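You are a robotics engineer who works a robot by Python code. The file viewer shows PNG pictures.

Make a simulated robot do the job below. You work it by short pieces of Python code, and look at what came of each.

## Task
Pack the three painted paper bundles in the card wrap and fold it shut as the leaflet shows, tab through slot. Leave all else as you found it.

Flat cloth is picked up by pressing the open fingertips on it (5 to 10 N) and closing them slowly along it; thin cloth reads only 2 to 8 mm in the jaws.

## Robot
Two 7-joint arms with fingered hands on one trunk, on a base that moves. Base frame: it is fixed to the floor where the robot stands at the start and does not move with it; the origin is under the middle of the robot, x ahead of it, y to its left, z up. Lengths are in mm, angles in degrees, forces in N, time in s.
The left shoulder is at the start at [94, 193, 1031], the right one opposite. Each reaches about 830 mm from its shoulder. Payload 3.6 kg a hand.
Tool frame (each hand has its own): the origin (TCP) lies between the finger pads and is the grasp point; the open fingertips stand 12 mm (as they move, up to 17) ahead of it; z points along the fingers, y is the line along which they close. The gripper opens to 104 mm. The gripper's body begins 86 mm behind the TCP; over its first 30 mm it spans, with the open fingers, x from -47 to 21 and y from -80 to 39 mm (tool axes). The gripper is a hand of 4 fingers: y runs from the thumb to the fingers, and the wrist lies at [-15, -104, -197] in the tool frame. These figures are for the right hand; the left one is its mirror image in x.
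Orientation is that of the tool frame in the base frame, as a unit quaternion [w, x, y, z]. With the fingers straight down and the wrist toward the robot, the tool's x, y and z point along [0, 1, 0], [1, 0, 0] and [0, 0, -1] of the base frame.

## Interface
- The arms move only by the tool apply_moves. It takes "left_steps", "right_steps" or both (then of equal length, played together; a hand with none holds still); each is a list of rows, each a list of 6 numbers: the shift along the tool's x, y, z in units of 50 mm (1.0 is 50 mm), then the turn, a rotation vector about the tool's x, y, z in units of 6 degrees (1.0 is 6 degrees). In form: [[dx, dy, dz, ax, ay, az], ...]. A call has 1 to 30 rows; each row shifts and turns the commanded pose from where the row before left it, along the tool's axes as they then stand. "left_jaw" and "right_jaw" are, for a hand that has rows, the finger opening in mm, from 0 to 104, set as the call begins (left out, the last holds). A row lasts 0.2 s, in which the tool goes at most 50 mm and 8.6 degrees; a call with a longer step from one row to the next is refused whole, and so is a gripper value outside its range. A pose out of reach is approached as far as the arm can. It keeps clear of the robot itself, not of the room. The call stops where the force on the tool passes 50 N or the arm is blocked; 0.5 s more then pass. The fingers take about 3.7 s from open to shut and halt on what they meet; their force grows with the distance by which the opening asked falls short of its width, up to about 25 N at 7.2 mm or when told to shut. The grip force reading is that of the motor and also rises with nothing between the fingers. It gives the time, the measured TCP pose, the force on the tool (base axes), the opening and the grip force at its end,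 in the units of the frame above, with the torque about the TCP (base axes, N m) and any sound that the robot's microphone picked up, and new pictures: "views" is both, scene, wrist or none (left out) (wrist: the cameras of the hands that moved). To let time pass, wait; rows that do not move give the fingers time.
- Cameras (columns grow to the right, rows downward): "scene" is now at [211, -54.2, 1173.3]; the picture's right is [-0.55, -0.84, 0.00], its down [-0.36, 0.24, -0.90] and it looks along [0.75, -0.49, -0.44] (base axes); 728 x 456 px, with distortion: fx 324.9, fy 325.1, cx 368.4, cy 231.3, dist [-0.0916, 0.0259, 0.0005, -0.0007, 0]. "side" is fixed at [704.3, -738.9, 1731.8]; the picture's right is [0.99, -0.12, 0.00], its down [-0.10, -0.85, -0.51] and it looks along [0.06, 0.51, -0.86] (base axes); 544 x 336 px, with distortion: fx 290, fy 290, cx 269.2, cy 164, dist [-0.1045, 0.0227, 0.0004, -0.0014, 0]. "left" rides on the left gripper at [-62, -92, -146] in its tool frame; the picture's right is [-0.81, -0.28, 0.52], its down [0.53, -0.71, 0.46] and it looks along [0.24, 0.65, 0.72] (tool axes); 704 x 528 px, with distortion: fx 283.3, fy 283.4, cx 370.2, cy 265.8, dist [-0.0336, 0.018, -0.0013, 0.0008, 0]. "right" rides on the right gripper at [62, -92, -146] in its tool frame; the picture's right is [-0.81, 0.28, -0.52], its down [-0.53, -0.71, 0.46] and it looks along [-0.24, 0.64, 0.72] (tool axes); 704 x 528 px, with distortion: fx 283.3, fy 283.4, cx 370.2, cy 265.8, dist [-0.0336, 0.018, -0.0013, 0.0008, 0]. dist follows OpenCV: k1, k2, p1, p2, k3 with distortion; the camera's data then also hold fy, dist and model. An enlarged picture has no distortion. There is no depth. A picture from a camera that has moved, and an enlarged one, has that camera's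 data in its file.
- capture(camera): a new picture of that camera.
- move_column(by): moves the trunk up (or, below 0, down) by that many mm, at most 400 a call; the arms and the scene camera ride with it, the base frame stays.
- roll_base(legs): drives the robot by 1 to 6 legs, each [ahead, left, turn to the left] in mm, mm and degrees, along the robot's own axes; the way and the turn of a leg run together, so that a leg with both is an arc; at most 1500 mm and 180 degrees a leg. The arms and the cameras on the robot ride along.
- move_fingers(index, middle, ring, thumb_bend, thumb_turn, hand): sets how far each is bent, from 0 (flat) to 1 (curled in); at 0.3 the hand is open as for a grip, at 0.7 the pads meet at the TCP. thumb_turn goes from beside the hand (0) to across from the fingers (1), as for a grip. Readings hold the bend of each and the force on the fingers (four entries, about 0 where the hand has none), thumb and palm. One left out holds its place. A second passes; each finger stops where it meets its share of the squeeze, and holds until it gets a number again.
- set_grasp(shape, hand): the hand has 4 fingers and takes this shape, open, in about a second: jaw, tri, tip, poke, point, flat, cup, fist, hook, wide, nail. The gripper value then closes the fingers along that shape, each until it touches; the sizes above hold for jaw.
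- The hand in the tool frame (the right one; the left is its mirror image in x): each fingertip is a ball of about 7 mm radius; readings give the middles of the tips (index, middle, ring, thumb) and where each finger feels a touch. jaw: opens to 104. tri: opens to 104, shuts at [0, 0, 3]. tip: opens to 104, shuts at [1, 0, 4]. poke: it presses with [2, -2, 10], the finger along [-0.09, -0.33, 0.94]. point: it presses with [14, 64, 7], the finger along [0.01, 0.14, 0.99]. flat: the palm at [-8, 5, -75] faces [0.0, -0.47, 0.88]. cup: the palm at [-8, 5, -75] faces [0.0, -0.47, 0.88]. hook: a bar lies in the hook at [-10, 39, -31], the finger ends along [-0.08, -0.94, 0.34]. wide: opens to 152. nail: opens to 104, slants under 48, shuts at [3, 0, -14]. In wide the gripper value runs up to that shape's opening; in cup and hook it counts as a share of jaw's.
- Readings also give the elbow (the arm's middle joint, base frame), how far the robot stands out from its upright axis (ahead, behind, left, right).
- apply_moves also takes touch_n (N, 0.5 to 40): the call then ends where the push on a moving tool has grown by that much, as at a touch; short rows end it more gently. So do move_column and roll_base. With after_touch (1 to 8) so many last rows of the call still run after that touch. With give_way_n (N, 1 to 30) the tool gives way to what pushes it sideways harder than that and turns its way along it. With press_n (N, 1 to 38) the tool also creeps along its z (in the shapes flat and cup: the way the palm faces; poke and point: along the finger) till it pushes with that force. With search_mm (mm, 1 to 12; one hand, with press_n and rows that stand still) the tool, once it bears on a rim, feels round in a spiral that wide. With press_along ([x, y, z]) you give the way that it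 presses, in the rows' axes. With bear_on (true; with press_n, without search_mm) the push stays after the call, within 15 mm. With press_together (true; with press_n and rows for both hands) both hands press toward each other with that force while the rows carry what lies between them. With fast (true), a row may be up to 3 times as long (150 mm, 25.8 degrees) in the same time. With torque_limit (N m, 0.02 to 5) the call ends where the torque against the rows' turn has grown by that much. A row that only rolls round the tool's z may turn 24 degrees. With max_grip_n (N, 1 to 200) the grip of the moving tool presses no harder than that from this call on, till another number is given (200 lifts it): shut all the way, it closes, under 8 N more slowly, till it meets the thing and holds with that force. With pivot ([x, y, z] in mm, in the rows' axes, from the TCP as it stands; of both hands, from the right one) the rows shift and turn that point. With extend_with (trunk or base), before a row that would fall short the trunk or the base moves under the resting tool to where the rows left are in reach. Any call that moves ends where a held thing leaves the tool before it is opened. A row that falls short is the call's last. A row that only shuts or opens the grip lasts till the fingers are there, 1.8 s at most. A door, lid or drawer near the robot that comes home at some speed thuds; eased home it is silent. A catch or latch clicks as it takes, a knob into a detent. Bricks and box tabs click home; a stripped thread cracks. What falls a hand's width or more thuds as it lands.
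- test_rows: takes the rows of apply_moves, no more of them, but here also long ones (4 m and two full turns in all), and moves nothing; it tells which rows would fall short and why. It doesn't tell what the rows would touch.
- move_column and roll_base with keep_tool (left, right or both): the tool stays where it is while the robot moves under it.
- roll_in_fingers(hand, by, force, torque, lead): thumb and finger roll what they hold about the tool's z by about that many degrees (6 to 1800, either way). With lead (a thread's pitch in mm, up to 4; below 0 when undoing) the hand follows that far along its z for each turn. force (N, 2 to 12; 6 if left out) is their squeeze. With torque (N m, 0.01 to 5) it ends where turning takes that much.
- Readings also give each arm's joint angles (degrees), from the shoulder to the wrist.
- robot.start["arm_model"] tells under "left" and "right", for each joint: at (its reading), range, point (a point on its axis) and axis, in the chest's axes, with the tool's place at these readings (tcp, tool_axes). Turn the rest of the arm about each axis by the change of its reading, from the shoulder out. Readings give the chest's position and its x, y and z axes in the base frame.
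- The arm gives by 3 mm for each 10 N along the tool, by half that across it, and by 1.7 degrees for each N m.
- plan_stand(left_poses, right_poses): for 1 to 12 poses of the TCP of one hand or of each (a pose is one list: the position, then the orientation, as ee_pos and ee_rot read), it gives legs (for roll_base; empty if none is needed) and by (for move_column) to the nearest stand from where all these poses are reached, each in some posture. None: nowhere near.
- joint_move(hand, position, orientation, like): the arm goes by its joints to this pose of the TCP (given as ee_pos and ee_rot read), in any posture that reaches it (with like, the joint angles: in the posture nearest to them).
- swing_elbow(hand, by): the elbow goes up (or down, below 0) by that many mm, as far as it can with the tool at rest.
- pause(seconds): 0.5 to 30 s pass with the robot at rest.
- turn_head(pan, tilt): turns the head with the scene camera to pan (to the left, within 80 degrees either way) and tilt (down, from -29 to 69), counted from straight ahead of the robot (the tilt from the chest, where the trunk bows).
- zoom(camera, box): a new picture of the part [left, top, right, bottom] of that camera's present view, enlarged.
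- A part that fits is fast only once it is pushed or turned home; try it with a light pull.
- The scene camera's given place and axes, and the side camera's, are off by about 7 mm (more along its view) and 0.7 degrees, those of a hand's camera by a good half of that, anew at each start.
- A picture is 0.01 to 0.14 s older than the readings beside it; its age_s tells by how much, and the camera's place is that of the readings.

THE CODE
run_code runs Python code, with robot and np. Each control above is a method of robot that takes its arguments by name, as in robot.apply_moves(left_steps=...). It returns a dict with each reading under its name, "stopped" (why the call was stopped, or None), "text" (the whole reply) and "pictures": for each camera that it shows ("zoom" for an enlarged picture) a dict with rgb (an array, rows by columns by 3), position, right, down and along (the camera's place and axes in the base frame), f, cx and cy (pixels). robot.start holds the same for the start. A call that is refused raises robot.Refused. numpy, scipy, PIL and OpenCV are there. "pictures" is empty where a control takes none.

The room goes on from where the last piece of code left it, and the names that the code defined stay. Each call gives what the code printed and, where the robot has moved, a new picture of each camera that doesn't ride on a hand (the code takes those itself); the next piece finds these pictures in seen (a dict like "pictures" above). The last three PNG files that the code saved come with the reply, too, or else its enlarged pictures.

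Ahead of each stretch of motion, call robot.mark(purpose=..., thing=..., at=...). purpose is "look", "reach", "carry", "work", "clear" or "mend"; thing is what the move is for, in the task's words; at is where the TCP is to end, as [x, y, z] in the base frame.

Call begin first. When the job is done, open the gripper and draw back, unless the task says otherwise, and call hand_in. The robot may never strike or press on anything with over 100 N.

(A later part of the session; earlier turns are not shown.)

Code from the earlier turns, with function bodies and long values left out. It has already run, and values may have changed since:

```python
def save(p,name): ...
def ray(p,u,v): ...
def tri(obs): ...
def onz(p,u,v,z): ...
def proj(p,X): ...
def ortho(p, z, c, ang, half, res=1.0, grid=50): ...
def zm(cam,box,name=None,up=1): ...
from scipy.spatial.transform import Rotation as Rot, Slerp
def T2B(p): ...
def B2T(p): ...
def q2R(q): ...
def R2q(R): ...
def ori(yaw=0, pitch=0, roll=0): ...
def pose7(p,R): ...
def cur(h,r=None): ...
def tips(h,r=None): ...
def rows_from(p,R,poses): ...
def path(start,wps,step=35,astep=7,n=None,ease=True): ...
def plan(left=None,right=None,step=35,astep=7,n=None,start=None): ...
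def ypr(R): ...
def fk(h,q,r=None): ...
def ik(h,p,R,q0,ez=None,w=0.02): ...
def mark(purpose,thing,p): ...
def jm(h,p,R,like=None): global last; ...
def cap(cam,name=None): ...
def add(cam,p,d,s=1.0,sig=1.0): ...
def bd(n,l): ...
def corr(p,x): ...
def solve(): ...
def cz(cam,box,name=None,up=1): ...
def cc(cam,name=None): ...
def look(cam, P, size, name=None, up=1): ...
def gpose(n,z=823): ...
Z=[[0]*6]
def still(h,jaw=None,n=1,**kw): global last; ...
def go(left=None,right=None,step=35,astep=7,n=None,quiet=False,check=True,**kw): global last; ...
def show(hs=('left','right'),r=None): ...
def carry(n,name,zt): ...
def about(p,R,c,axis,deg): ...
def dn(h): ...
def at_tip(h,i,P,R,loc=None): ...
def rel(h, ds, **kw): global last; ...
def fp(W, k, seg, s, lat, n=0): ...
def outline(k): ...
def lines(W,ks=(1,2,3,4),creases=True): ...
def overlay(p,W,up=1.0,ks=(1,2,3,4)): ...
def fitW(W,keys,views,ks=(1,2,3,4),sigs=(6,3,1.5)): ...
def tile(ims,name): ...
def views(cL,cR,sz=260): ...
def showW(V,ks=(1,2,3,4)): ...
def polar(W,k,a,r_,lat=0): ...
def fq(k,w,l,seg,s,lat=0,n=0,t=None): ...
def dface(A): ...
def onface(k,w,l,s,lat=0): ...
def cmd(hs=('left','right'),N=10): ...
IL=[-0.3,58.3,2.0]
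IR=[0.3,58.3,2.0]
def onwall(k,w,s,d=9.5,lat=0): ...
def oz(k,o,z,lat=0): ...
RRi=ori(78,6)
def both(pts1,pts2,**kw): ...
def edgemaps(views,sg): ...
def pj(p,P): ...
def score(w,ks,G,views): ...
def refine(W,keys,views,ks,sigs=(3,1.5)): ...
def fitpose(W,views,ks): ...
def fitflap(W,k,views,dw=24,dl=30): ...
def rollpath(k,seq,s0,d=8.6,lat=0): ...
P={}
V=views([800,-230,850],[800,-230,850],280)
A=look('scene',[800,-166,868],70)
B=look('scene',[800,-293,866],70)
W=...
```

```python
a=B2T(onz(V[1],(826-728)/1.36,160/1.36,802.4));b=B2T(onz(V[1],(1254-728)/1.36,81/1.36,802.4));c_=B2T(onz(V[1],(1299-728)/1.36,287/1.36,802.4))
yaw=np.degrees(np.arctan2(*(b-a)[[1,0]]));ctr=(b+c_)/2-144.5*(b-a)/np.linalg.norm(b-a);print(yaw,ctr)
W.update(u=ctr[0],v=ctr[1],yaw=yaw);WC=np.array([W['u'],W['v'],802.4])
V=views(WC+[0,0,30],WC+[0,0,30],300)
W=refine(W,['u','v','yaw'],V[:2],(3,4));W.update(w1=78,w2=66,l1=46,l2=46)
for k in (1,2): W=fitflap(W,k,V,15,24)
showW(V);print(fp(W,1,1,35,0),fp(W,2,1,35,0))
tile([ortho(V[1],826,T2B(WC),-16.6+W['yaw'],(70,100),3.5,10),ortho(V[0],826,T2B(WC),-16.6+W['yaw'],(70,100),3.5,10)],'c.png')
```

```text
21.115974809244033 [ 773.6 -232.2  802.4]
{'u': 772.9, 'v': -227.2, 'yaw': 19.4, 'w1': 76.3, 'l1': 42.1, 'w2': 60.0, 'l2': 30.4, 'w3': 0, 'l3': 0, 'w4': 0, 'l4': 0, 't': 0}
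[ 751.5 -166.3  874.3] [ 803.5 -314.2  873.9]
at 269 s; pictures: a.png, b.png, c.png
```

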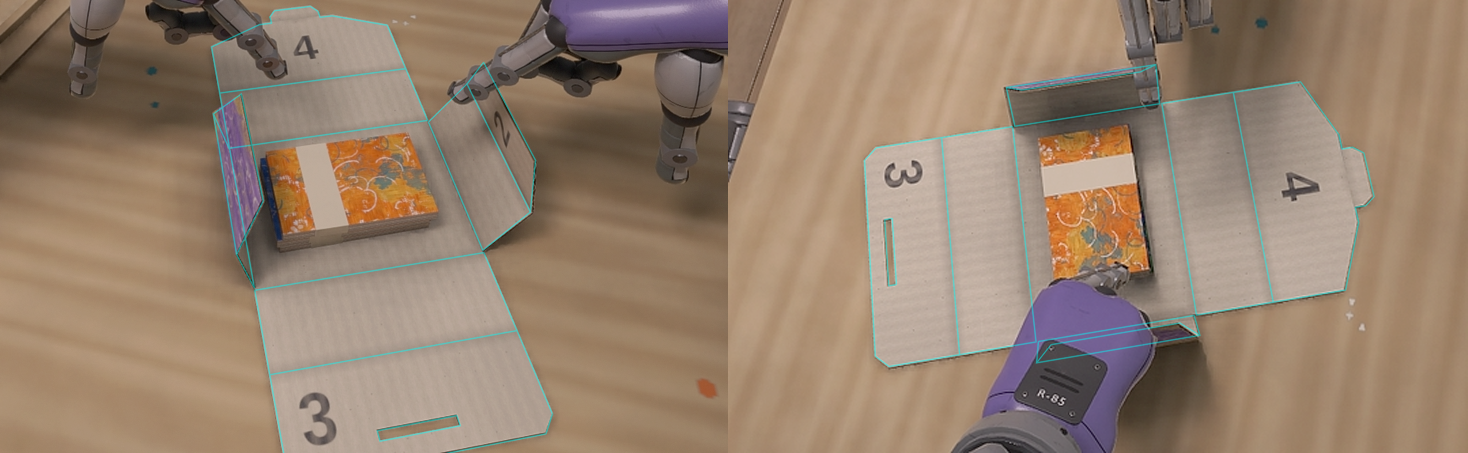

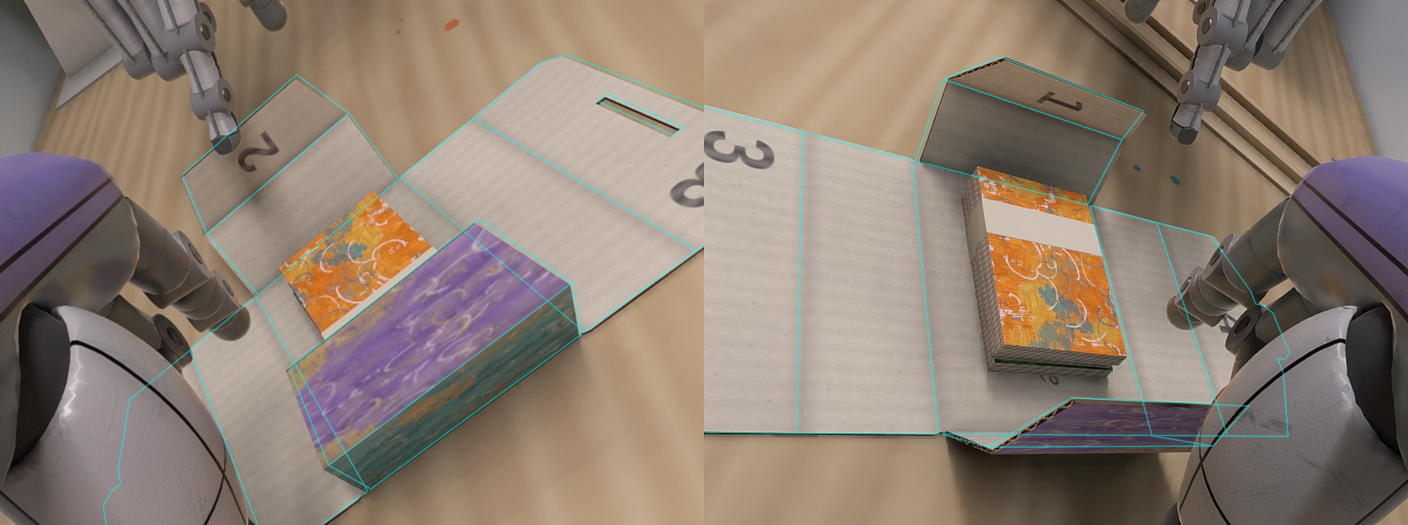

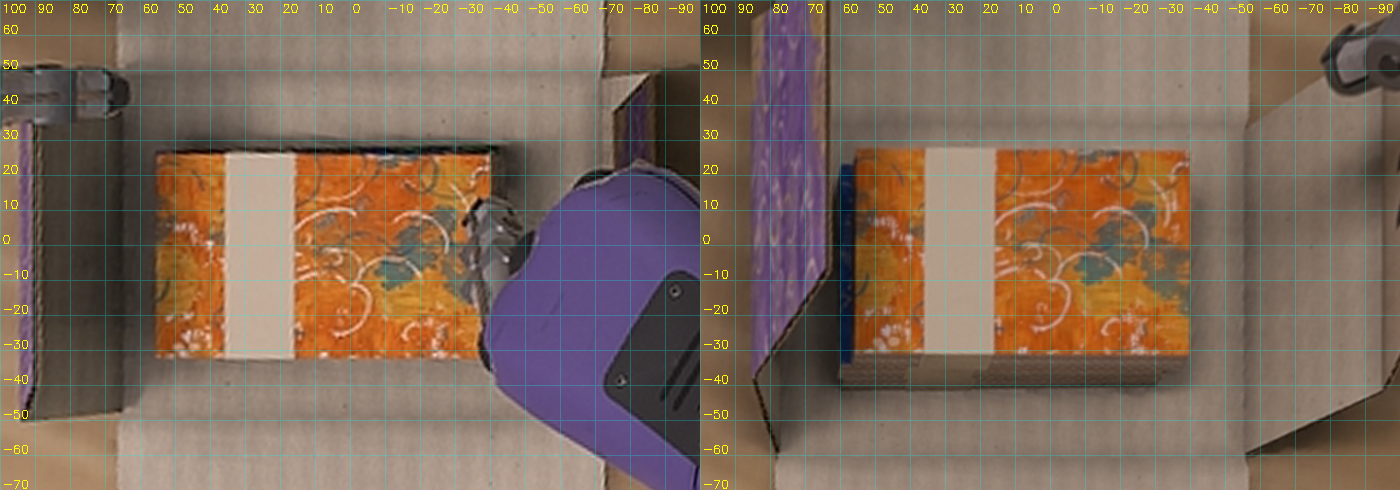

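```python
W.update(w2=58,l2=42)
def Ry(d): return Rot.from_euler('y',d,degrees=True).as_matrix()
RLa=ori(-72,6);RRa=ori(88,6)
mark('reach','side walls of the card wrap',at_tip('right',0,oz(2,36,34),RRa,IR)[0])
go(left=[at_tip('left',0,P,RLa,IL) for P in (oz(1,14,88,-25),oz(1,30,70),oz(1,26,35))],right=[at_tip('right',0,P,RRa,IR) for P in (oz(2,24,88),oz(2,42,70),oz(2,37,34))],step=18,quiet=True)
mark('work','card wrap',at_tip('right',0,onwall(2,112,35),RRa,IR)[0])
go(left=[at_tip('left',0,P,RLa,IL) for P in (oz(1,9,35),onwall(1,120,36))],right=[at_tip('right',0,P,RRa,IR) for P in (oz(2,9,35),onwall(2,112,36))],step=7,touch_n=6)
V=views(WC+[0,0,30],WC+[0,0,30],260)
W=refine(W,['u','v','yaw'],V[:2],(3,4));W.update(w1=110,w2=108)
for k in (1,2): W=fitflap(W,k,V,15,9)
showW(V)
```

```text
t 282.3 []
  left p [ 735.8 -114.3  832.3] ypr [-71.9   5.8   0.3] F [ 0.1  0.7 -0.1] w 97.7 g 0.1 ff [0.4, 0.0, 0.0, 0.0, 0.0, 0.1] elbow [ 533.  229. 1086.]
    tips [[753.6, -168.4, 835.7], [741.6, -103.3, 878.9], [755.2, -94.6, 885.7], [717.1, -58.5, 824.3]] q [108.  62. -96. 118.  93. -37. -24.]
    touch [[752.6, -177.6, 831.8], None, None, None]
  right p [ 794.2 -347.6  835.9] ypr [88.2  5.7 -0.2] F [ 0.3 -1.1  0.5] w 98.4 g 0.1 ff [0.5, 0.0, 0.1, 0.1, 0.1, 0.0] elbow [ 566. -638. 1018.]
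    tips [[796.1, -289.7, 840.0], [802.1, -355.5, 881.9], [819.2, -360.8, 889.7], [791.9, -407.3, 828.3]] q [ 89.  49. -64.  94. 104. -65. -55.]
    touch [[793.6, -282.0, 835.1], None, None, None]
{'u': 772.9, 'v': -227.1, 'yaw': 19.4, 'w1': 112.3, 'l1': 34.6, 'w2': 111.8, 'l2': 39.7, 'w3': 0, 'l3': 0, 'w4': 0, 'l4': 0, 't': 0}
at 287 s; pictures: scene, side, a.png, b.png
```

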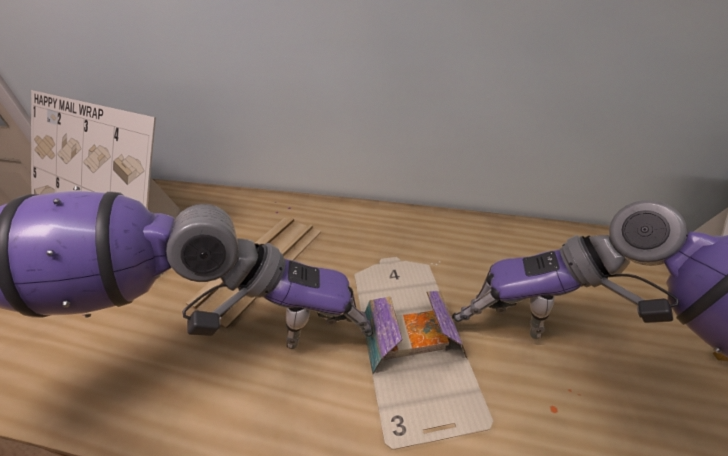

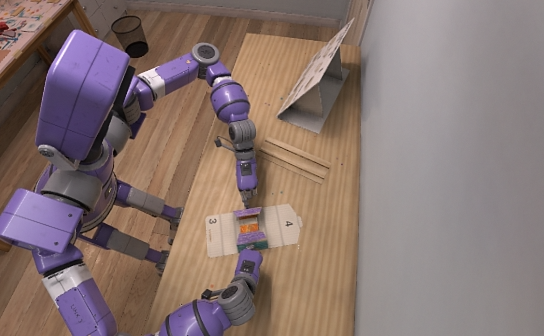

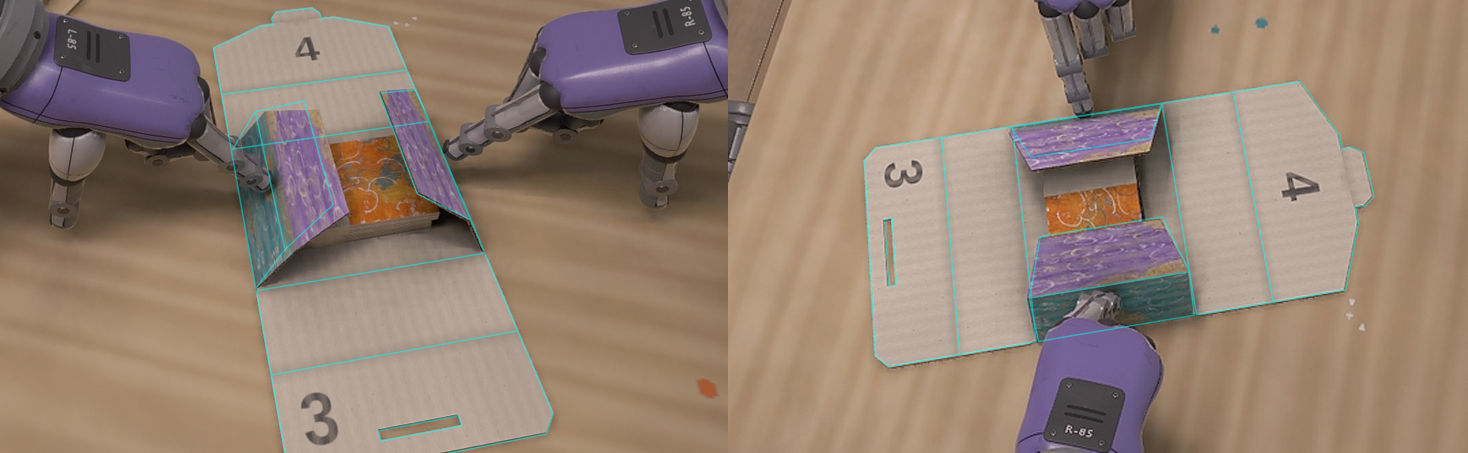

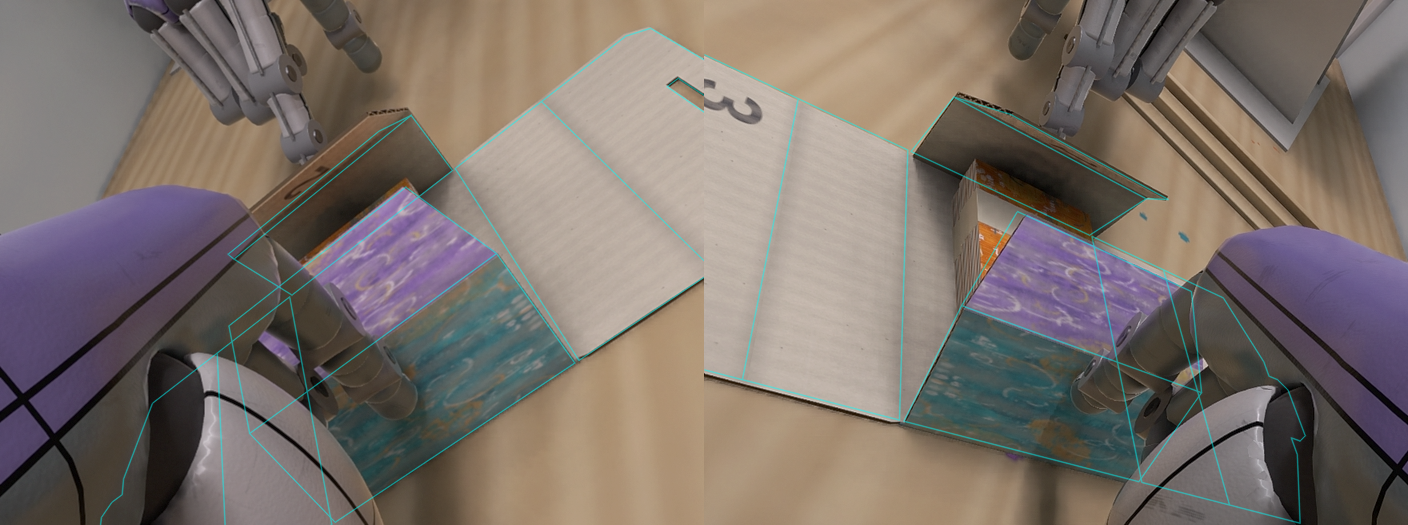

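```python
def turnpath(y0,y1,n):
    Lw=[];Rw=[]
    for y in np.linspace(y0,y1,n+1)[1:]:
        t=min(1,(y-19.4)/70);w=dict(W);w.update(u=773+7*t,v=-227,yaw=y,w1=120,w2=112+8*t)
        Lw.append(at_tip('left',0,fp(w,1,0,36,0,-9.5+t),Ry(-20*t)@ori(-72-10*t,6),IL))
        Rw.append(at_tip('right',0,fp(w,2,0,36,0,-9.5+t),ori(88,6),IR))
    return Lw,Rw
Lw,Rw=turnpath(19.4,96,12)
print(robot.test_rows(**plan(left=Lw,right=Rw,n=12))['text'])
Lw,Rw=turnpath(19.4,55,8)
mark('work','card wrap',Rw[-1][0])
go(left=Lw,right=Rw,n=8)
V=views(WC+[0,0,30],WC+[0,0,30],260)
tile([p['rgb'] for p in V[:2]],'a.png');tile([p['rgb'] for p in V[2:]],'b.png')
```

```text
every row is in reach
left fingertips at the last pose, as now bent (base frame): [[624.0, -420.0, 834.0], [628.0, -359.0, 878.0], [641.0, -357.0, 890.0], [645.0, -315.0, 821.0]]
right fingertips at the last pose, as now bent (base frame): [[741.0, -451.0, 836.0], [729.0, -518.0, 878.0], [742.0, -527.0, 886.0], [704.0, -563.0, 823.0]]
cmd fit poor right 0.9675067851765915
t 294.9 []
  left p [ 715.6 -136.5  831.4] ypr [-77.9   8.5   9.7] F [-0.3  0.6  1.1] w 92.7 g 0.0 ff [0.4, 0.0, 0.0, 0.1, 0.1, 0.1] elbow [ 529.  231. 1082.]
    tips [[726.7, -182.8, 833.6], [714.4, -125.6, 878.4], [727.3, -117.9, 887.4], [703.3, -79.4, 820.6]] q [106.  63. -96. 126.  75. -32. -17.]
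    touch [[734.0, -188.7, 830.8], None, None, None]
  right p [ 826.4 -319.6  833.3] ypr [88.2  5.9  0. ] F [ 1.4 -0.7 -0.3] w 97.9 g 0.0 ff [0.5, 0.0, 0.0, 0.0, 0.0, 0.1] elbow [ 591. -606. 1011.]
    tips [[828.5, -260.4, 838.4], [834.4, -327.7, 879.2], [851.6, -333.1, 887.0], [824.0, -379.3, 825.5]] q [ 92.  41. -64.  86. 102. -67. -56.]
    touch [[825.1, -252.0, 833.8], None, None, None]
at 300 s; pictures: scene, side, a.png, b.png
```

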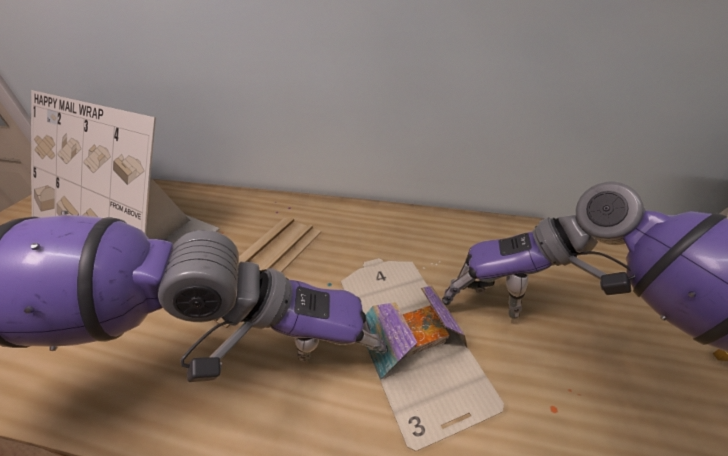

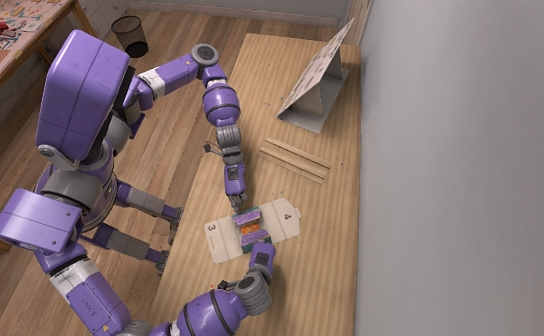

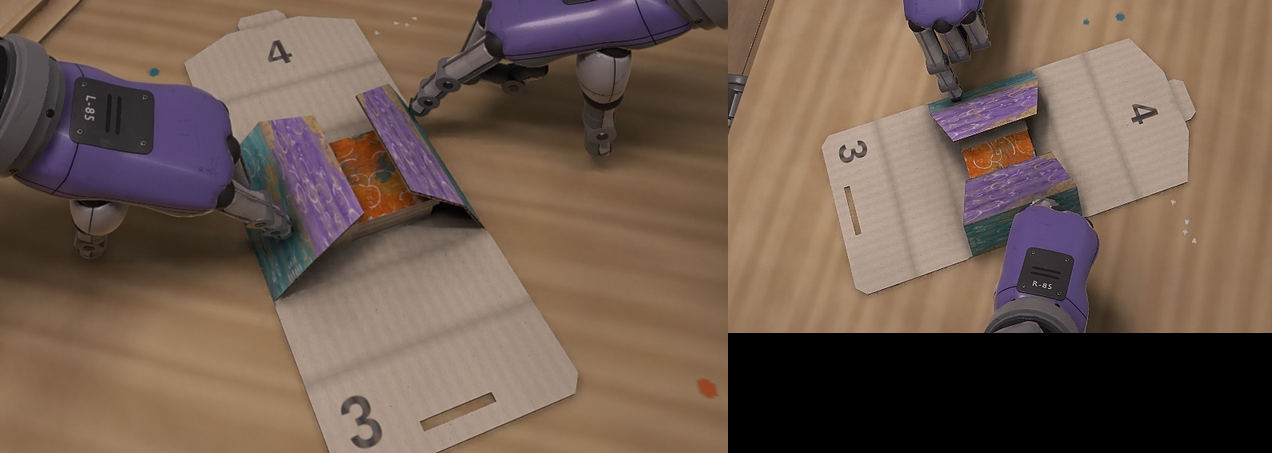

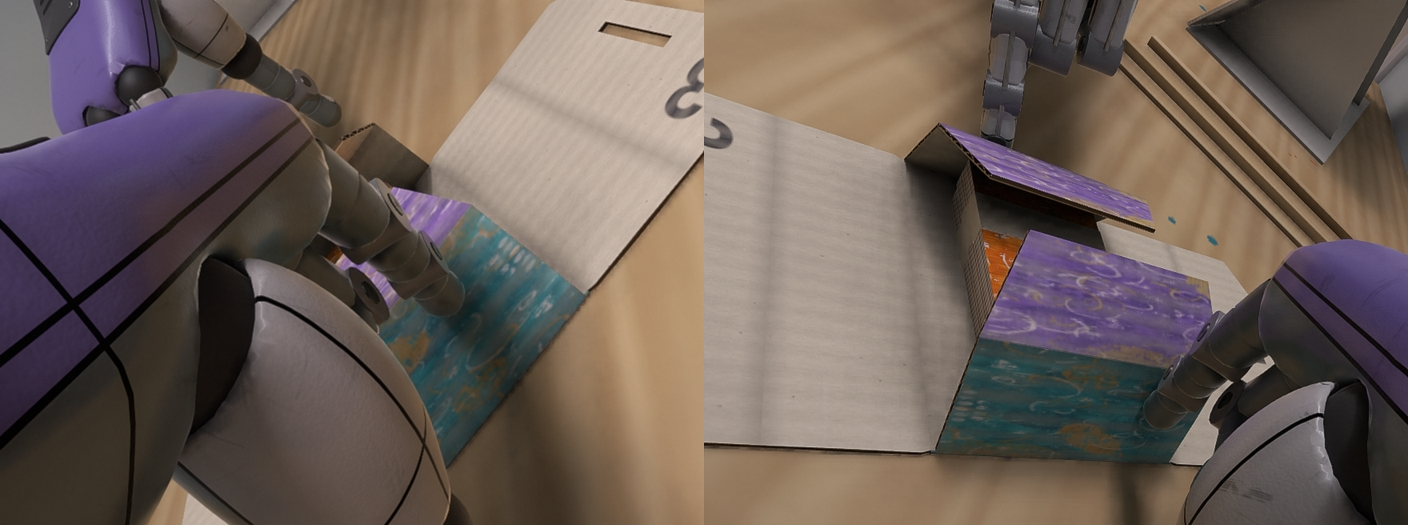

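```python
Lw,Rw=turnpath(55,98,9)
mark('work','card wrap',Rw[-1][0])
go(left=Lw,right=Rw,n=9)
WC=np.array([780,-227,802.4])
V=views(WC+[0,0,30],WC+[0,0,30],260)
def gridpose(W,V,yaws,ks=(3,4),d=(-10,-5,0,5,10)):
    G=edgemaps(V,4)
    b=max((score({**W,'u':W['u']+a,'v':W['v']+b,'yaw':y},ks,G,V),W['u']+a,W['v']+b,y) for a in d for b in d for y in yaws)
    return refine({**W,'u':b[1],'v':b[2],'yaw':b[3]},['u','v','yaw'],V,ks)
W.update(u=780,v=-227);W=gridpose(W,V[:2],np.arange(66,96,2.));W.update(w1=125,w2=125,l1=42,l2=42)
for k in (1,2): W=fitflap(W,k,V[:3],15,9)
showW(V)
```

```text
t 306.2 []
  left p [ 714.3 -178.9  831.1] ypr [-84.5   8.3  20.1] F [-0.3 -0.4 -0.2] w 89.5 g 0.1 ff [0.5, 0.0, 0.0, 0.1, 0.0, 0.1] elbow [ 548.  214. 1062.]
    tips [[720.6, -228.8, 835.1], [705.6, -168.9, 877.5], [717.4, -162.7, 888.9], [708.8, -120.7, 820.5]] q [101.  58. -94. 130.  52. -34.  -5.]
    touch [[727.4, -232.2, 831.9], None, None, None]
  right p [ 837.3 -275.4  833. ] ypr [88.2  5.7 -0.1] F [ 0.2 -0.7  0.4] w 89.8 g 0.0 ff [0.7, 0.1, 0.0, 0.0, 0.0, 0.0] elbow [ 615. -573. 1010.]
    tips [[837.9, -227.1, 832.4], [845.2, -283.2, 879.0], [862.3, -288.6, 886.8], [835.0, -335.1, 825.4]] q [ 93.  34. -65.  82.  99. -66. -52.]
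    touch [[835.6, -220.6, 827.1], None, None, None]
{'u': 777.0, 'v': -223.2, 'yaw': 74.0, 'w1': 132.5, 'l1': 39.0, 'w2': 124.5, 'l2': 24.0, 'w3': 0, 'l3': 0, 'w4': 0, 'l4': 0, 't': 0}
at 311 s; pictures: scene, side, a.png, b.png
```

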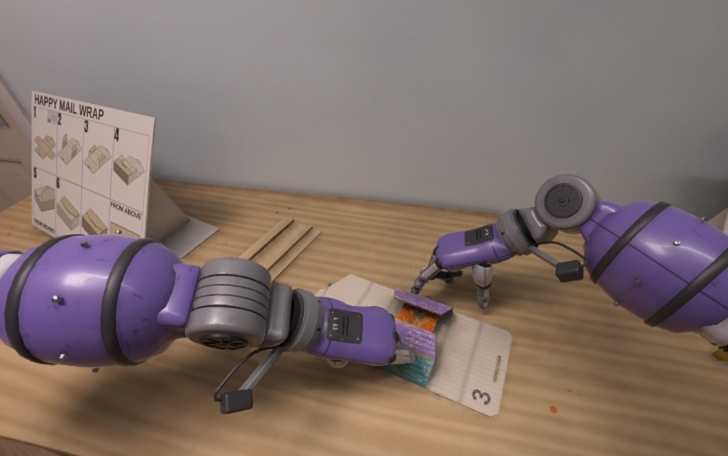

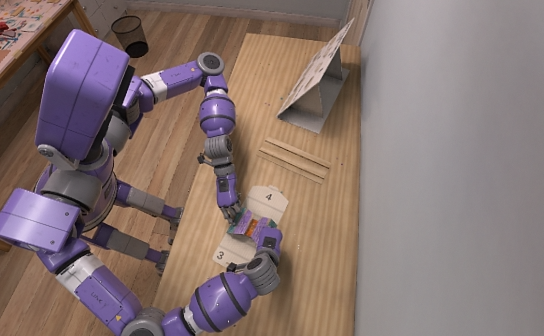

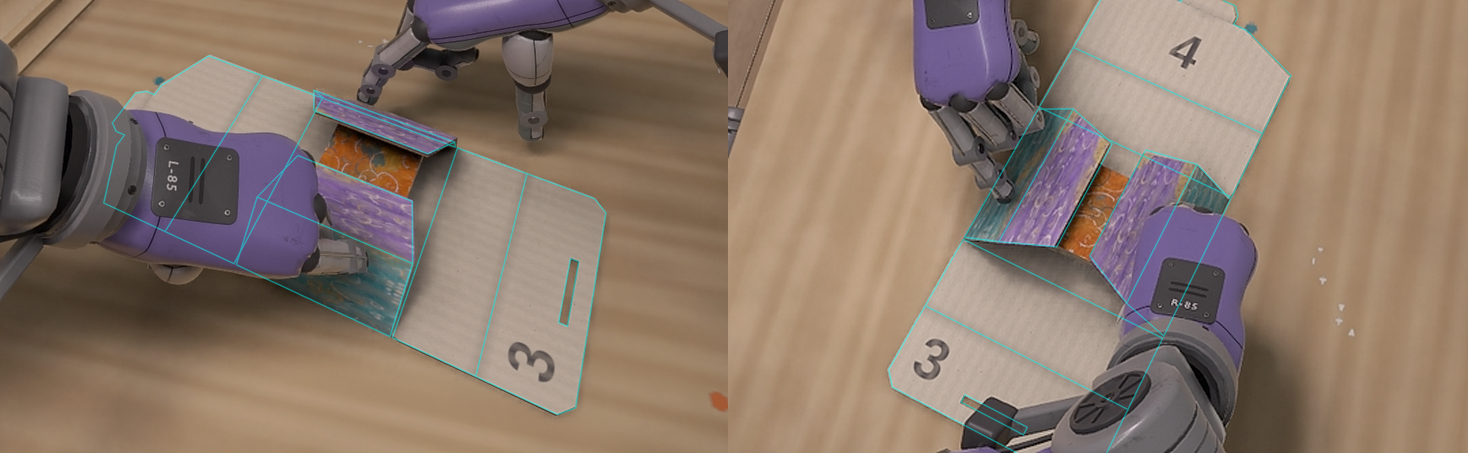

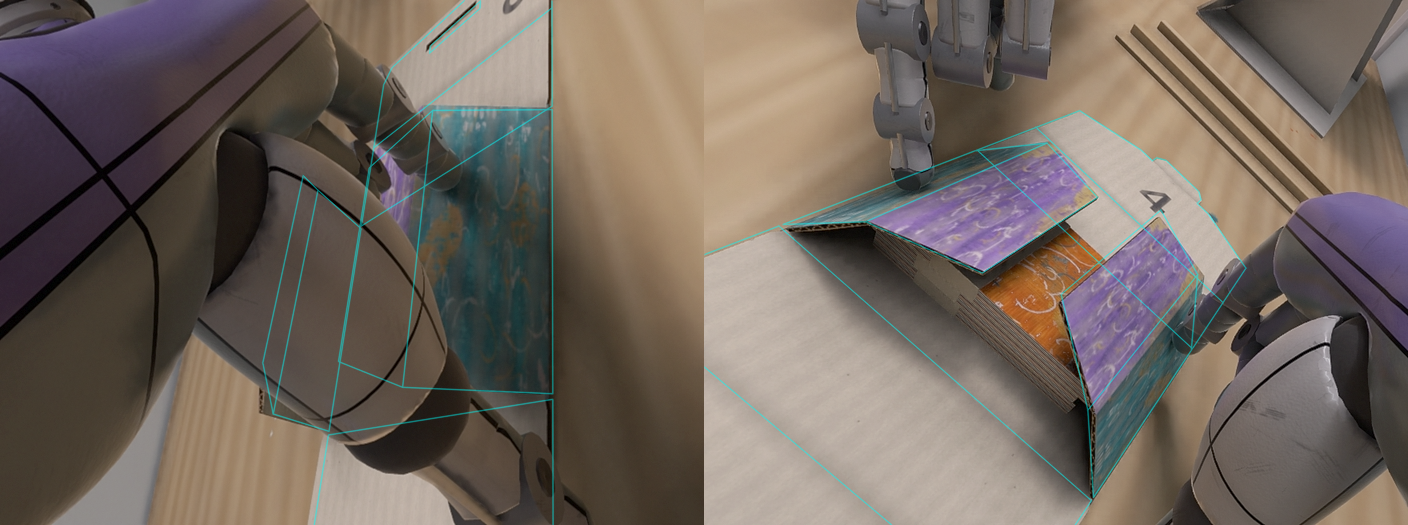

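```python
RLb=Ry(-20)@ori(-82,6);RRb=ori(88,6)
Lw,Rw=turnpath(98,113,3)
W.update(u=777,v=-224,yaw=88)
Lw+=[at_tip('left',0,P,RLb,IL) for P in (onwall(1,118,36,8.5,12),onwall(1,116,36,8.5,3),onwall(1,120,36,8.5,3),onwall(1,124,36,8.5,3))]
Rw+=[at_tip('right',0,P,RRb,IR) for P in (onwall(2,120,37,8.5,12),onwall(2,122,38,8.5,3),onwall(2,132,38,8.5,3),onwall(2,141,38,8.5,3))]
mark('work','card wrap',Rw[-1][0])
cm=cmd()
last=robot.apply_moves(left_steps=rows_from(*cm['left'],Lw)+Z*6,right_steps=rows_from(*cm['right'],Rw)+Z*6);show()
V=views(WC+[0,0,30],WC+[0,0,30],260)
W=gridpose(W,V[:2],np.arange(76,96,2.));W.update(w1=122,w2=135,l1=40,l2=25)
for k in (1,2): W=fitflap(W,k,V,12,9)
showW(V)
```

```text
t 318.2 []
  left p [ 712.  -167.6  830.1] ypr [-84.6   8.4  20.1] F [-1.7 -0.2  0.9] w 91.2 g 0.1 ff [2.4, 0.0, 0.0, 0.0, 0.1, 0.1] elbow [ 540.  223. 1062.]
    tips [[717.6, -216.9, 832.8], [703.4, -157.5, 876.5], [715.2, -151.2, 887.9], [706.7, -109.3, 819.4]] q [101.  60. -95. 131.  54. -33.  -8.]
    touch [[724.5, -221.0, 830.3], None, None, None]
  right p [ 823.3 -282.   827.9] ypr [87.8  6.1 -0.2] F [2.7 0.3 2.4] w 91.3 g 0.0 ff [4.4, 0.1, 0.0, 0.0, 0.1, 0.0] elbow [ 606. -586. 1008.]
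    tips [[825.2, -232.3, 829.4], [831.1, -290.2, 873.8], [848.2, -295.7, 881.6], [820.6, -341.6, 819.9]] q [ 92.  37. -66.  87.  99. -64. -51.]
    touch [[822.1, -225.6, 823.9], None, None, None]
{'u': 773.9, 'v': -223.5, 'yaw': 83.9, 'w1': 128.2, 'l1': 38.9, 'w2': 134.7, 'l2': 37.1, 'w3': 0, 'l3': 0, 'w4': 0, 'l4': 0, 't': 0}
at 323 s; pictures: scene, side, a.png, b.png
```

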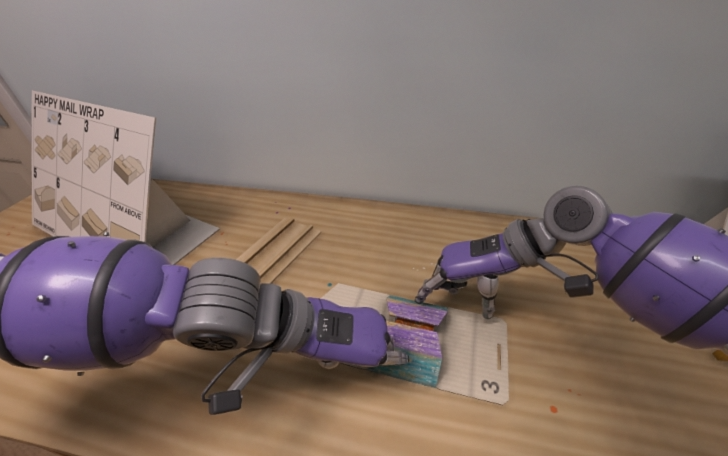

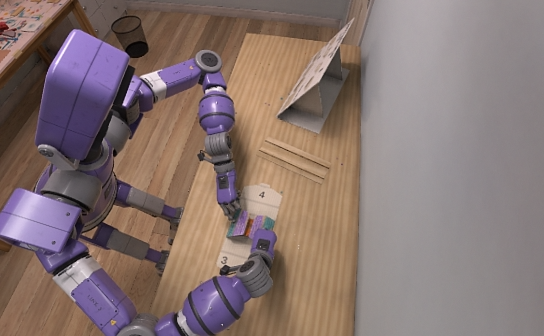

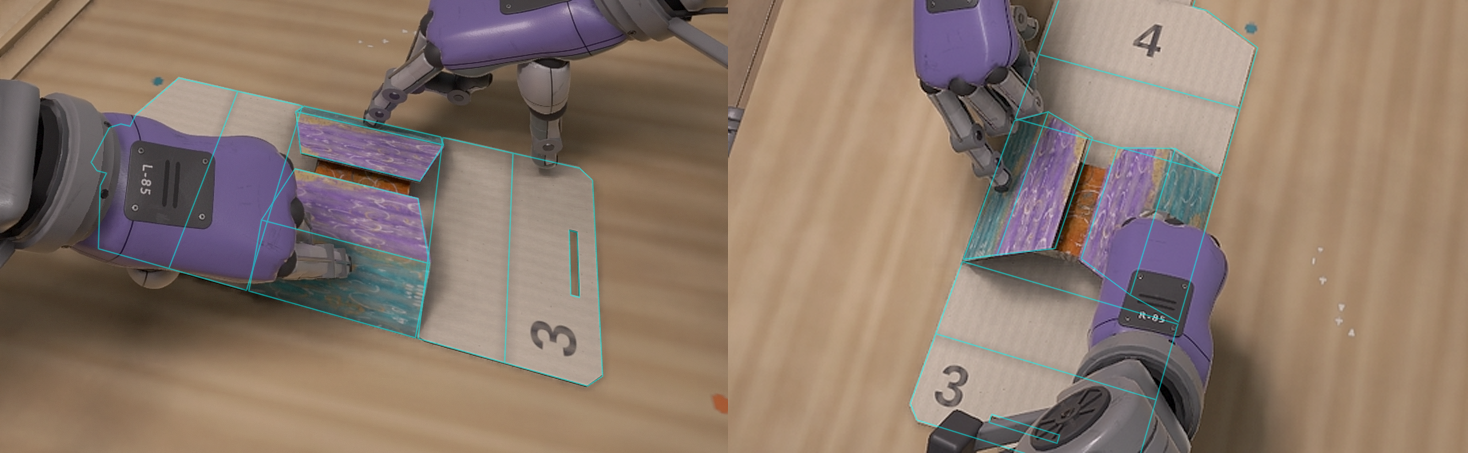

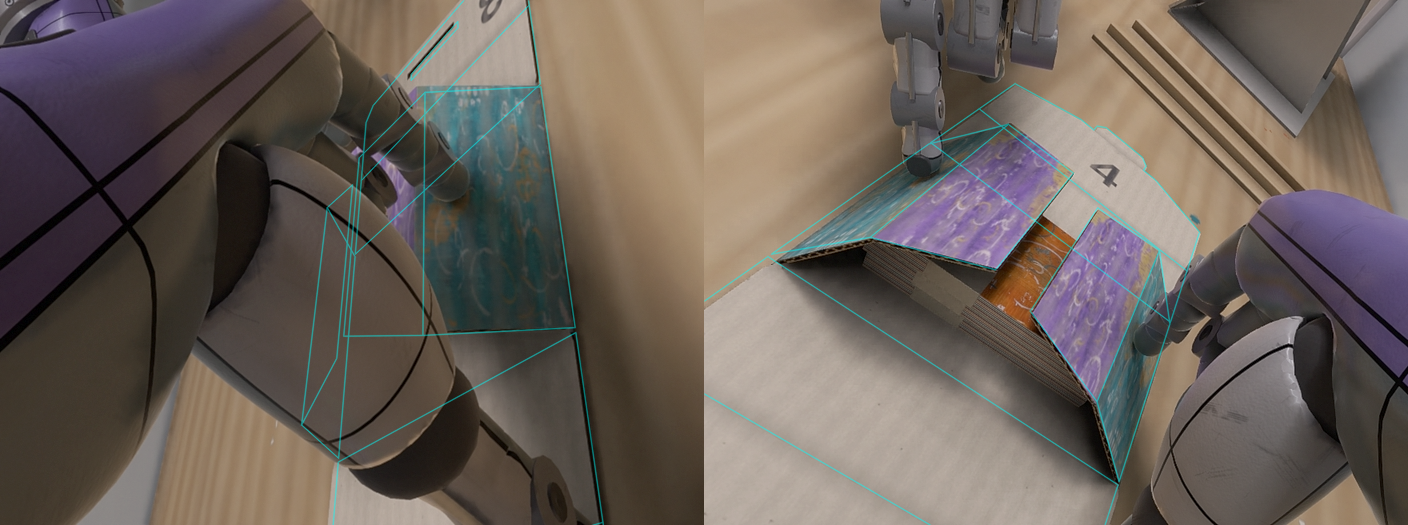

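```python
RLb=Ry(-20)@ori(-88,6);RRb=ori(86,6)
def both(pts1,pts2,**kw):
    return go(left=[at_tip('left',0,P,RLb,IL) for P in pts1],right=[at_tip('right',0,P,RRb,IR) for P in pts2],**kw)
mark('reach','side lids 1 and 2 of the card wrap',at_tip('right',0,oz(2,7,77),RRb,IR)[0])
both(*[[onwall(k,110,36,8.5,2),oz(k,10,37,2),oz(k,21,44),oz(k,17,64),oz(k,8,77)] for k in (1,2)],step=11)
WC=np.array([W['u'],W['v'],802.4])
V=views(WC+[0,0,45],WC+[0,0,45],280)
W=gridpose(W,V[:2],np.arange(80,90,2.),d=(-4,0,4));W.update(w1=79,w2=79,l1=38,l2=38)
for k in (1,2): W=fitflap(W,k,V,9,9)
showW(V)
```

```text
t 329.8 []
  left p [ 693.8 -155.6  873.3] ypr [-90.    6.3  20.4] F [-0.3  0.3  0.2] w 98.9 g 0.1 ff [0.1, 0.1, 0.0, 0.0, 0.1, 0.0] elbow [ 533.  233. 1096.]
    tips [[693.7, -213.2, 877.7], [685.9, -146.5, 920.0], [698.1, -141.8, 931.7], [694.0, -96.8, 864.7]] q [111.  64. -96. 136.  69. -36. -19.]
  right p [ 847.6 -290.   875.9] ypr [85.9  5.9 -0.2] F [-0.4  0.6 -0.4] w 99.0 g 0.0 ff [0.0, 0.1, 0.1, 0.0, 0.0, 0.0] elbow [ 619. -579. 1025.]
    tips [[850.9, -231.5, 880.3], [855.1, -298.3, 921.9], [872.0, -304.4, 929.7], [843.0, -349.6, 868.2]] q [ 97.  36. -63.  83. 100. -69. -49.]
{'u': 773.1, 'v': -224.1, 'yaw': 84.1, 'w1': 82.5, 'l1': 38.9, 'w2': 82.3, 'l2': 29.7, 'w3': 0, 'l3': 0, 'w4': 0, 'l4': 0, 't': 0}
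at 330 s; pictures: scene, side, a.png, b.png
```

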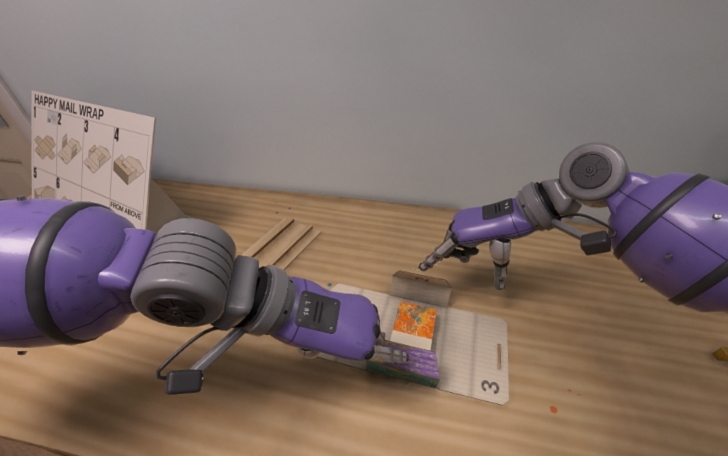

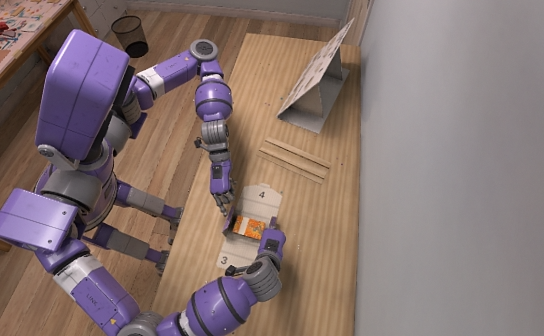

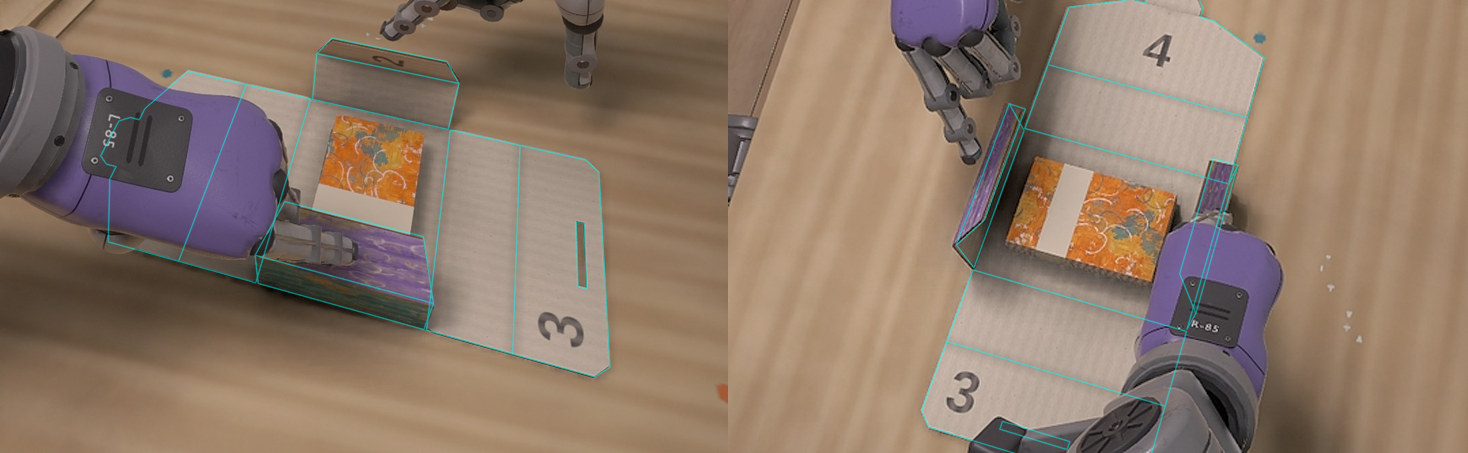

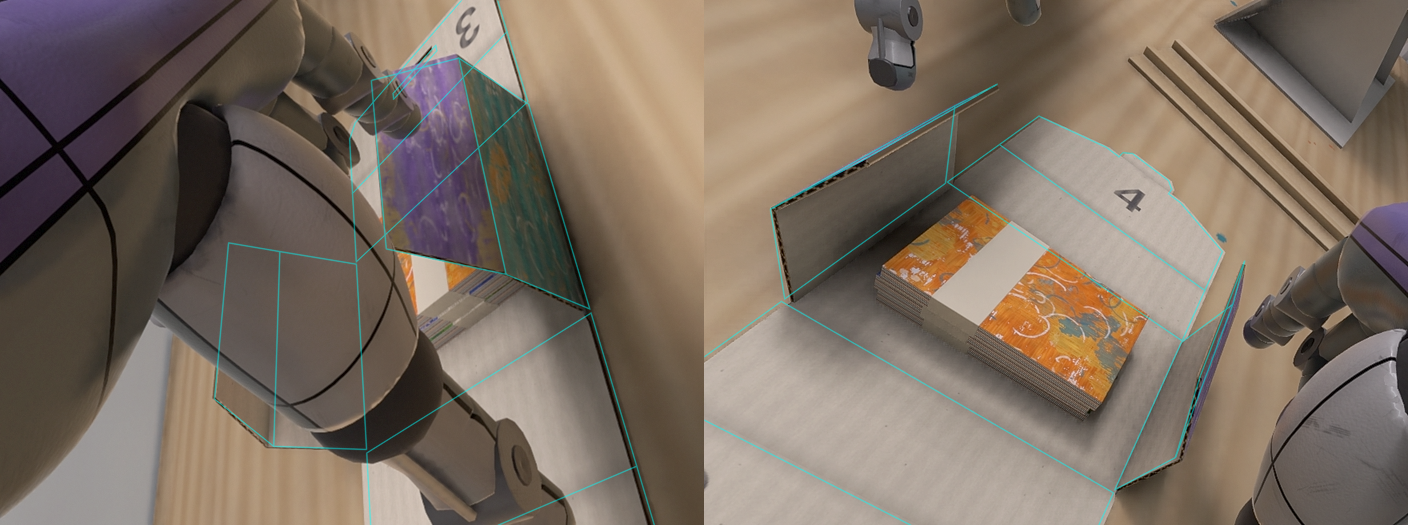

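```python
W.update(w1=81.5,l1=39,w2=81,l2=34)
SEQ=[(96,46),(107,58),(111,72),(109,86),(102,100),(93,113),(84,124),(78,132)]
P={k:rollpath(k,[(W['w%d'%k],W['l%d'%k])]+SEQ,31,8.0) for k in (1,2)}
mark('work','side lids 1 and 2 of the card wrap',at_tip('right',0,P[2][-1],RRb,IR)[0])
both(P[1][:6],P[2][:6],step=6,touch_n=6)
V=views(WC+[0,0,35],WC+[0,0,35],260)
W=gridpose(W,V[:2],np.arange(80,90,2.),d=(-4,0,4));W.update(w1=102,w2=102,l1=95,l2=95)
for k in (1,2): W=fitflap(W,k,V,15,18)
showW(V)
```

```text
t 333.0 []
  left p [ 731.7 -161.9  839.5] ypr [-89.9   6.5  20.4] F [0.8 0.1 1.2] w 93.0 g 0.2 ff [2.0, 0.1, 0.1, 0.1, 0.0, 0.0] elbow [ 553.  215. 1085.]
    tips [[734.2, -220.2, 845.1], [723.8, -152.6, 886.2], [736.0, -147.8, 897.8], [731.9, -103.1, 830.7]] q [110.  58. -99. 126.  71. -31. -24.]
    touch [[734.0, -221.0, 839.3], None, None, None]
  right p [ 808.6 -285.6  840.3] ypr [86.2  6.1 -0.1] F [-0.4 -0.   1.5] w 92.7 g 0.0 ff [1.8, 0.0, 0.0, 0.1, 0.0, 0.0] elbow [ 597. -602. 1009.]
    tips [[811.7, -228.0, 844.7], [816.3, -294.0, 886.2], [833.2, -300.0, 894.0], [804.2, -345.1, 832.3]] q [ 92.  40. -65.  92.  98. -63. -46.]
    touch [[813.5, -227.2, 839.2], None, None, None]
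{'u': 773.1, 'v': -224.1, 'yaw': 84.1, 'w1': 129.9, 'l1': 72.6, 'w2': 102.1, 'l2': 108.9, 'w3': 0, 'l3': 0, 'w4': 0, 'l4': 0, 't': 0}
at 337 s; pictures: scene, side, a.png, b.png
```

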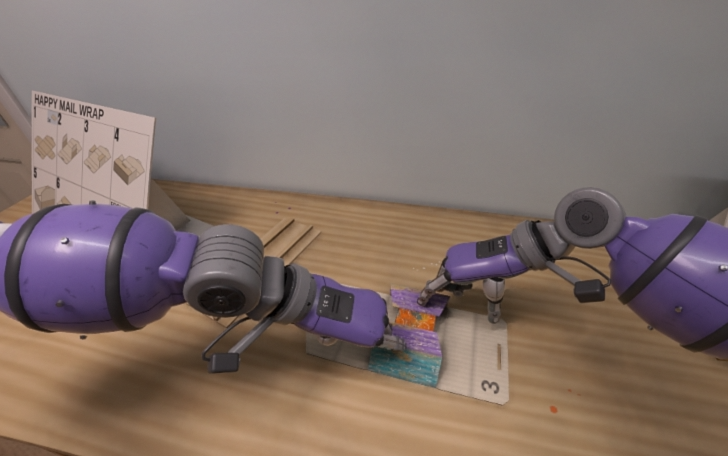

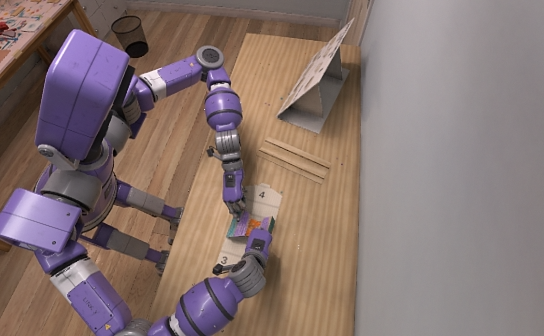

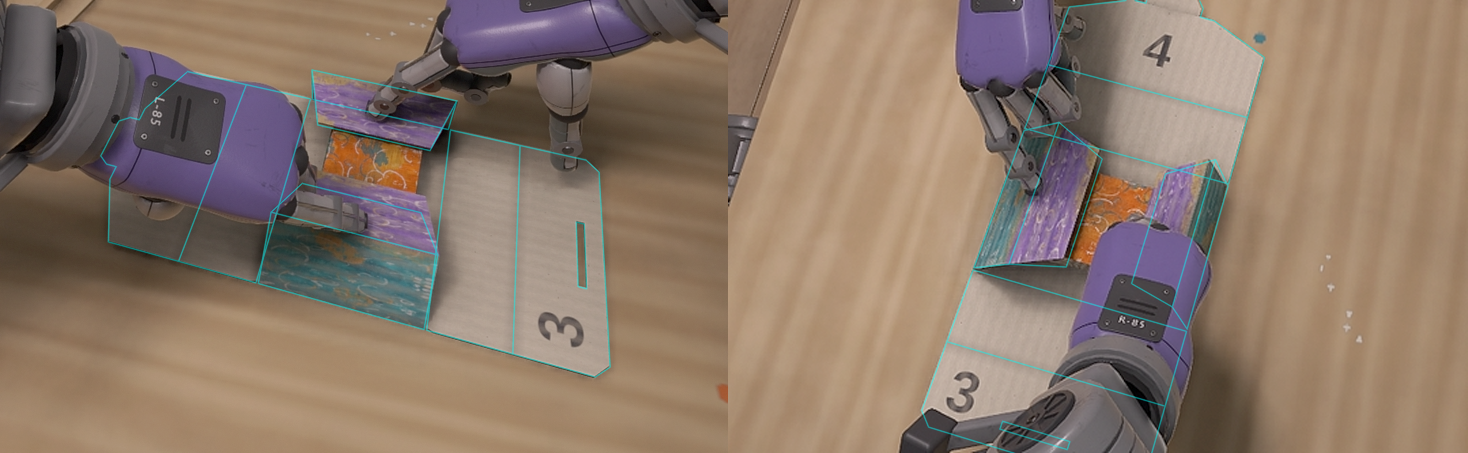

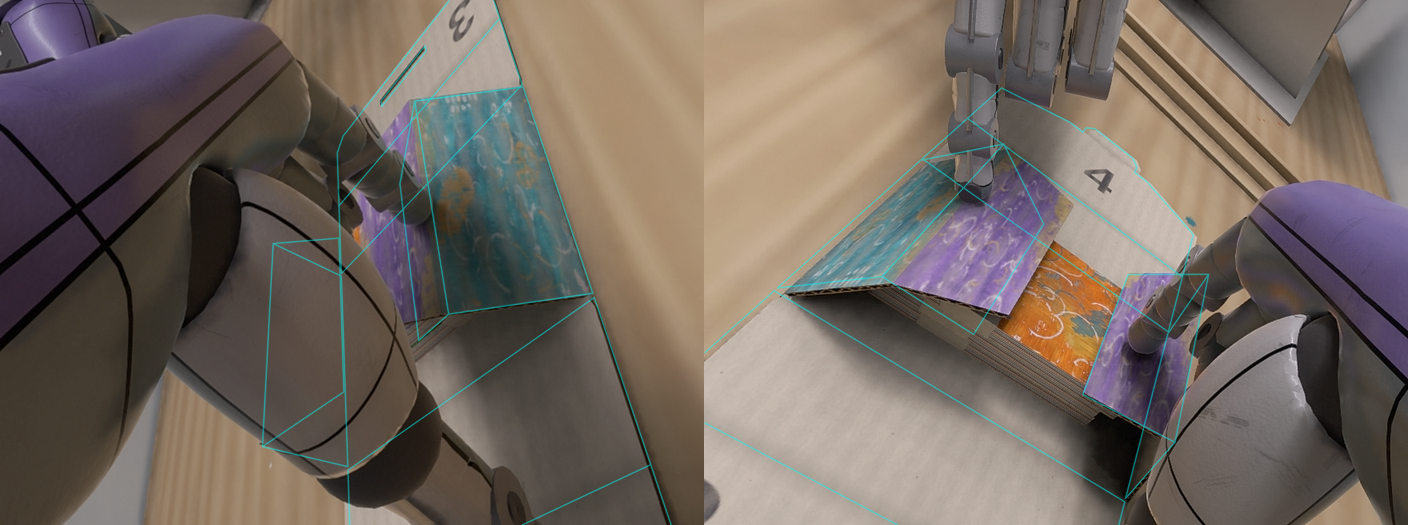

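```python
RLc=ori(-88,10)
mark('work','side lids 1 and 2 of the card wrap',at_tip('right',0,P[2][-1],RRb,IR)[0])
go(left=[at_tip('left',0,oz(1,-42,48),Ry(-10)@ori(-88,8),IL),at_tip('left',0,oz(1,-51,43),Ry(-4)@RLc,IL),at_tip('left',0,oz(1,-51,37.5),RLc,IL)],right=[at_tip('right',0,x,RRb,IR) for x in P[2][6:]],n=7)
V=views(WC+[0,0,35],WC+[0,0,35],260)
look('right',WC+[0,-30,30],200,'c.png',1.5)
W=gridpose(W,V[:2],np.arange(80,90,2.),d=(-4,0,4));W.update(w1=124,w2=78,l1=70,l2=132)
for k in (1,2): W=fitflap(W,k,V,9,9)
showW(V)
```

```text
t 343.9 []
  left p [ 750.8 -167.   832.7] ypr [-88.1  10.1   0.3] F [-0.1 -0.4  1.7] w 91.2 g 0.0 ff [1.3, 0.0, 0.1, 0.1, 0.0, 0.0] elbow [ 584.  192. 1073.]
    tips [[753.2, -223.5, 841.5], [759.3, -154.5, 878.5], [774.8, -149.4, 885.0], [748.3, -108.9, 820.3]] q [108.  51. -95. 106. 114. -41. -51.]
    touch [[752.8, -222.6, 834.4], None, None, None]
  right p [ 830.8 -285.9  840. ] ypr [85.9  6.3 -0.1] F [-0.1  0.9  3. ] w 90.8 g 0.1 ff [2.8, 0.1, 0.0, 0.0, 0.0, 0.0] elbow [ 608. -586. 1013.]
    tips [[833.4, -236.0, 842.1], [838.4, -294.5, 885.9], [855.3, -300.6, 893.7], [826.2, -345.3, 831.8]] q [ 92.  38. -65.  87.  98. -64. -49.]
    touch [[838.5, -230.1, 836.1], None, None, None]
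{'u': 781.2, 'v': -223.0, 'yaw': 84.8, 'w1': 136.8, 'l1': 48.4, 'w2': 85.0, 'l2': 127.2, 'w3': 0, 'l3': 0, 'w4': 0, 'l4': 0, 't': 0}
at 349 s; pictures: scene, side, c.png, a.png, b.png
```

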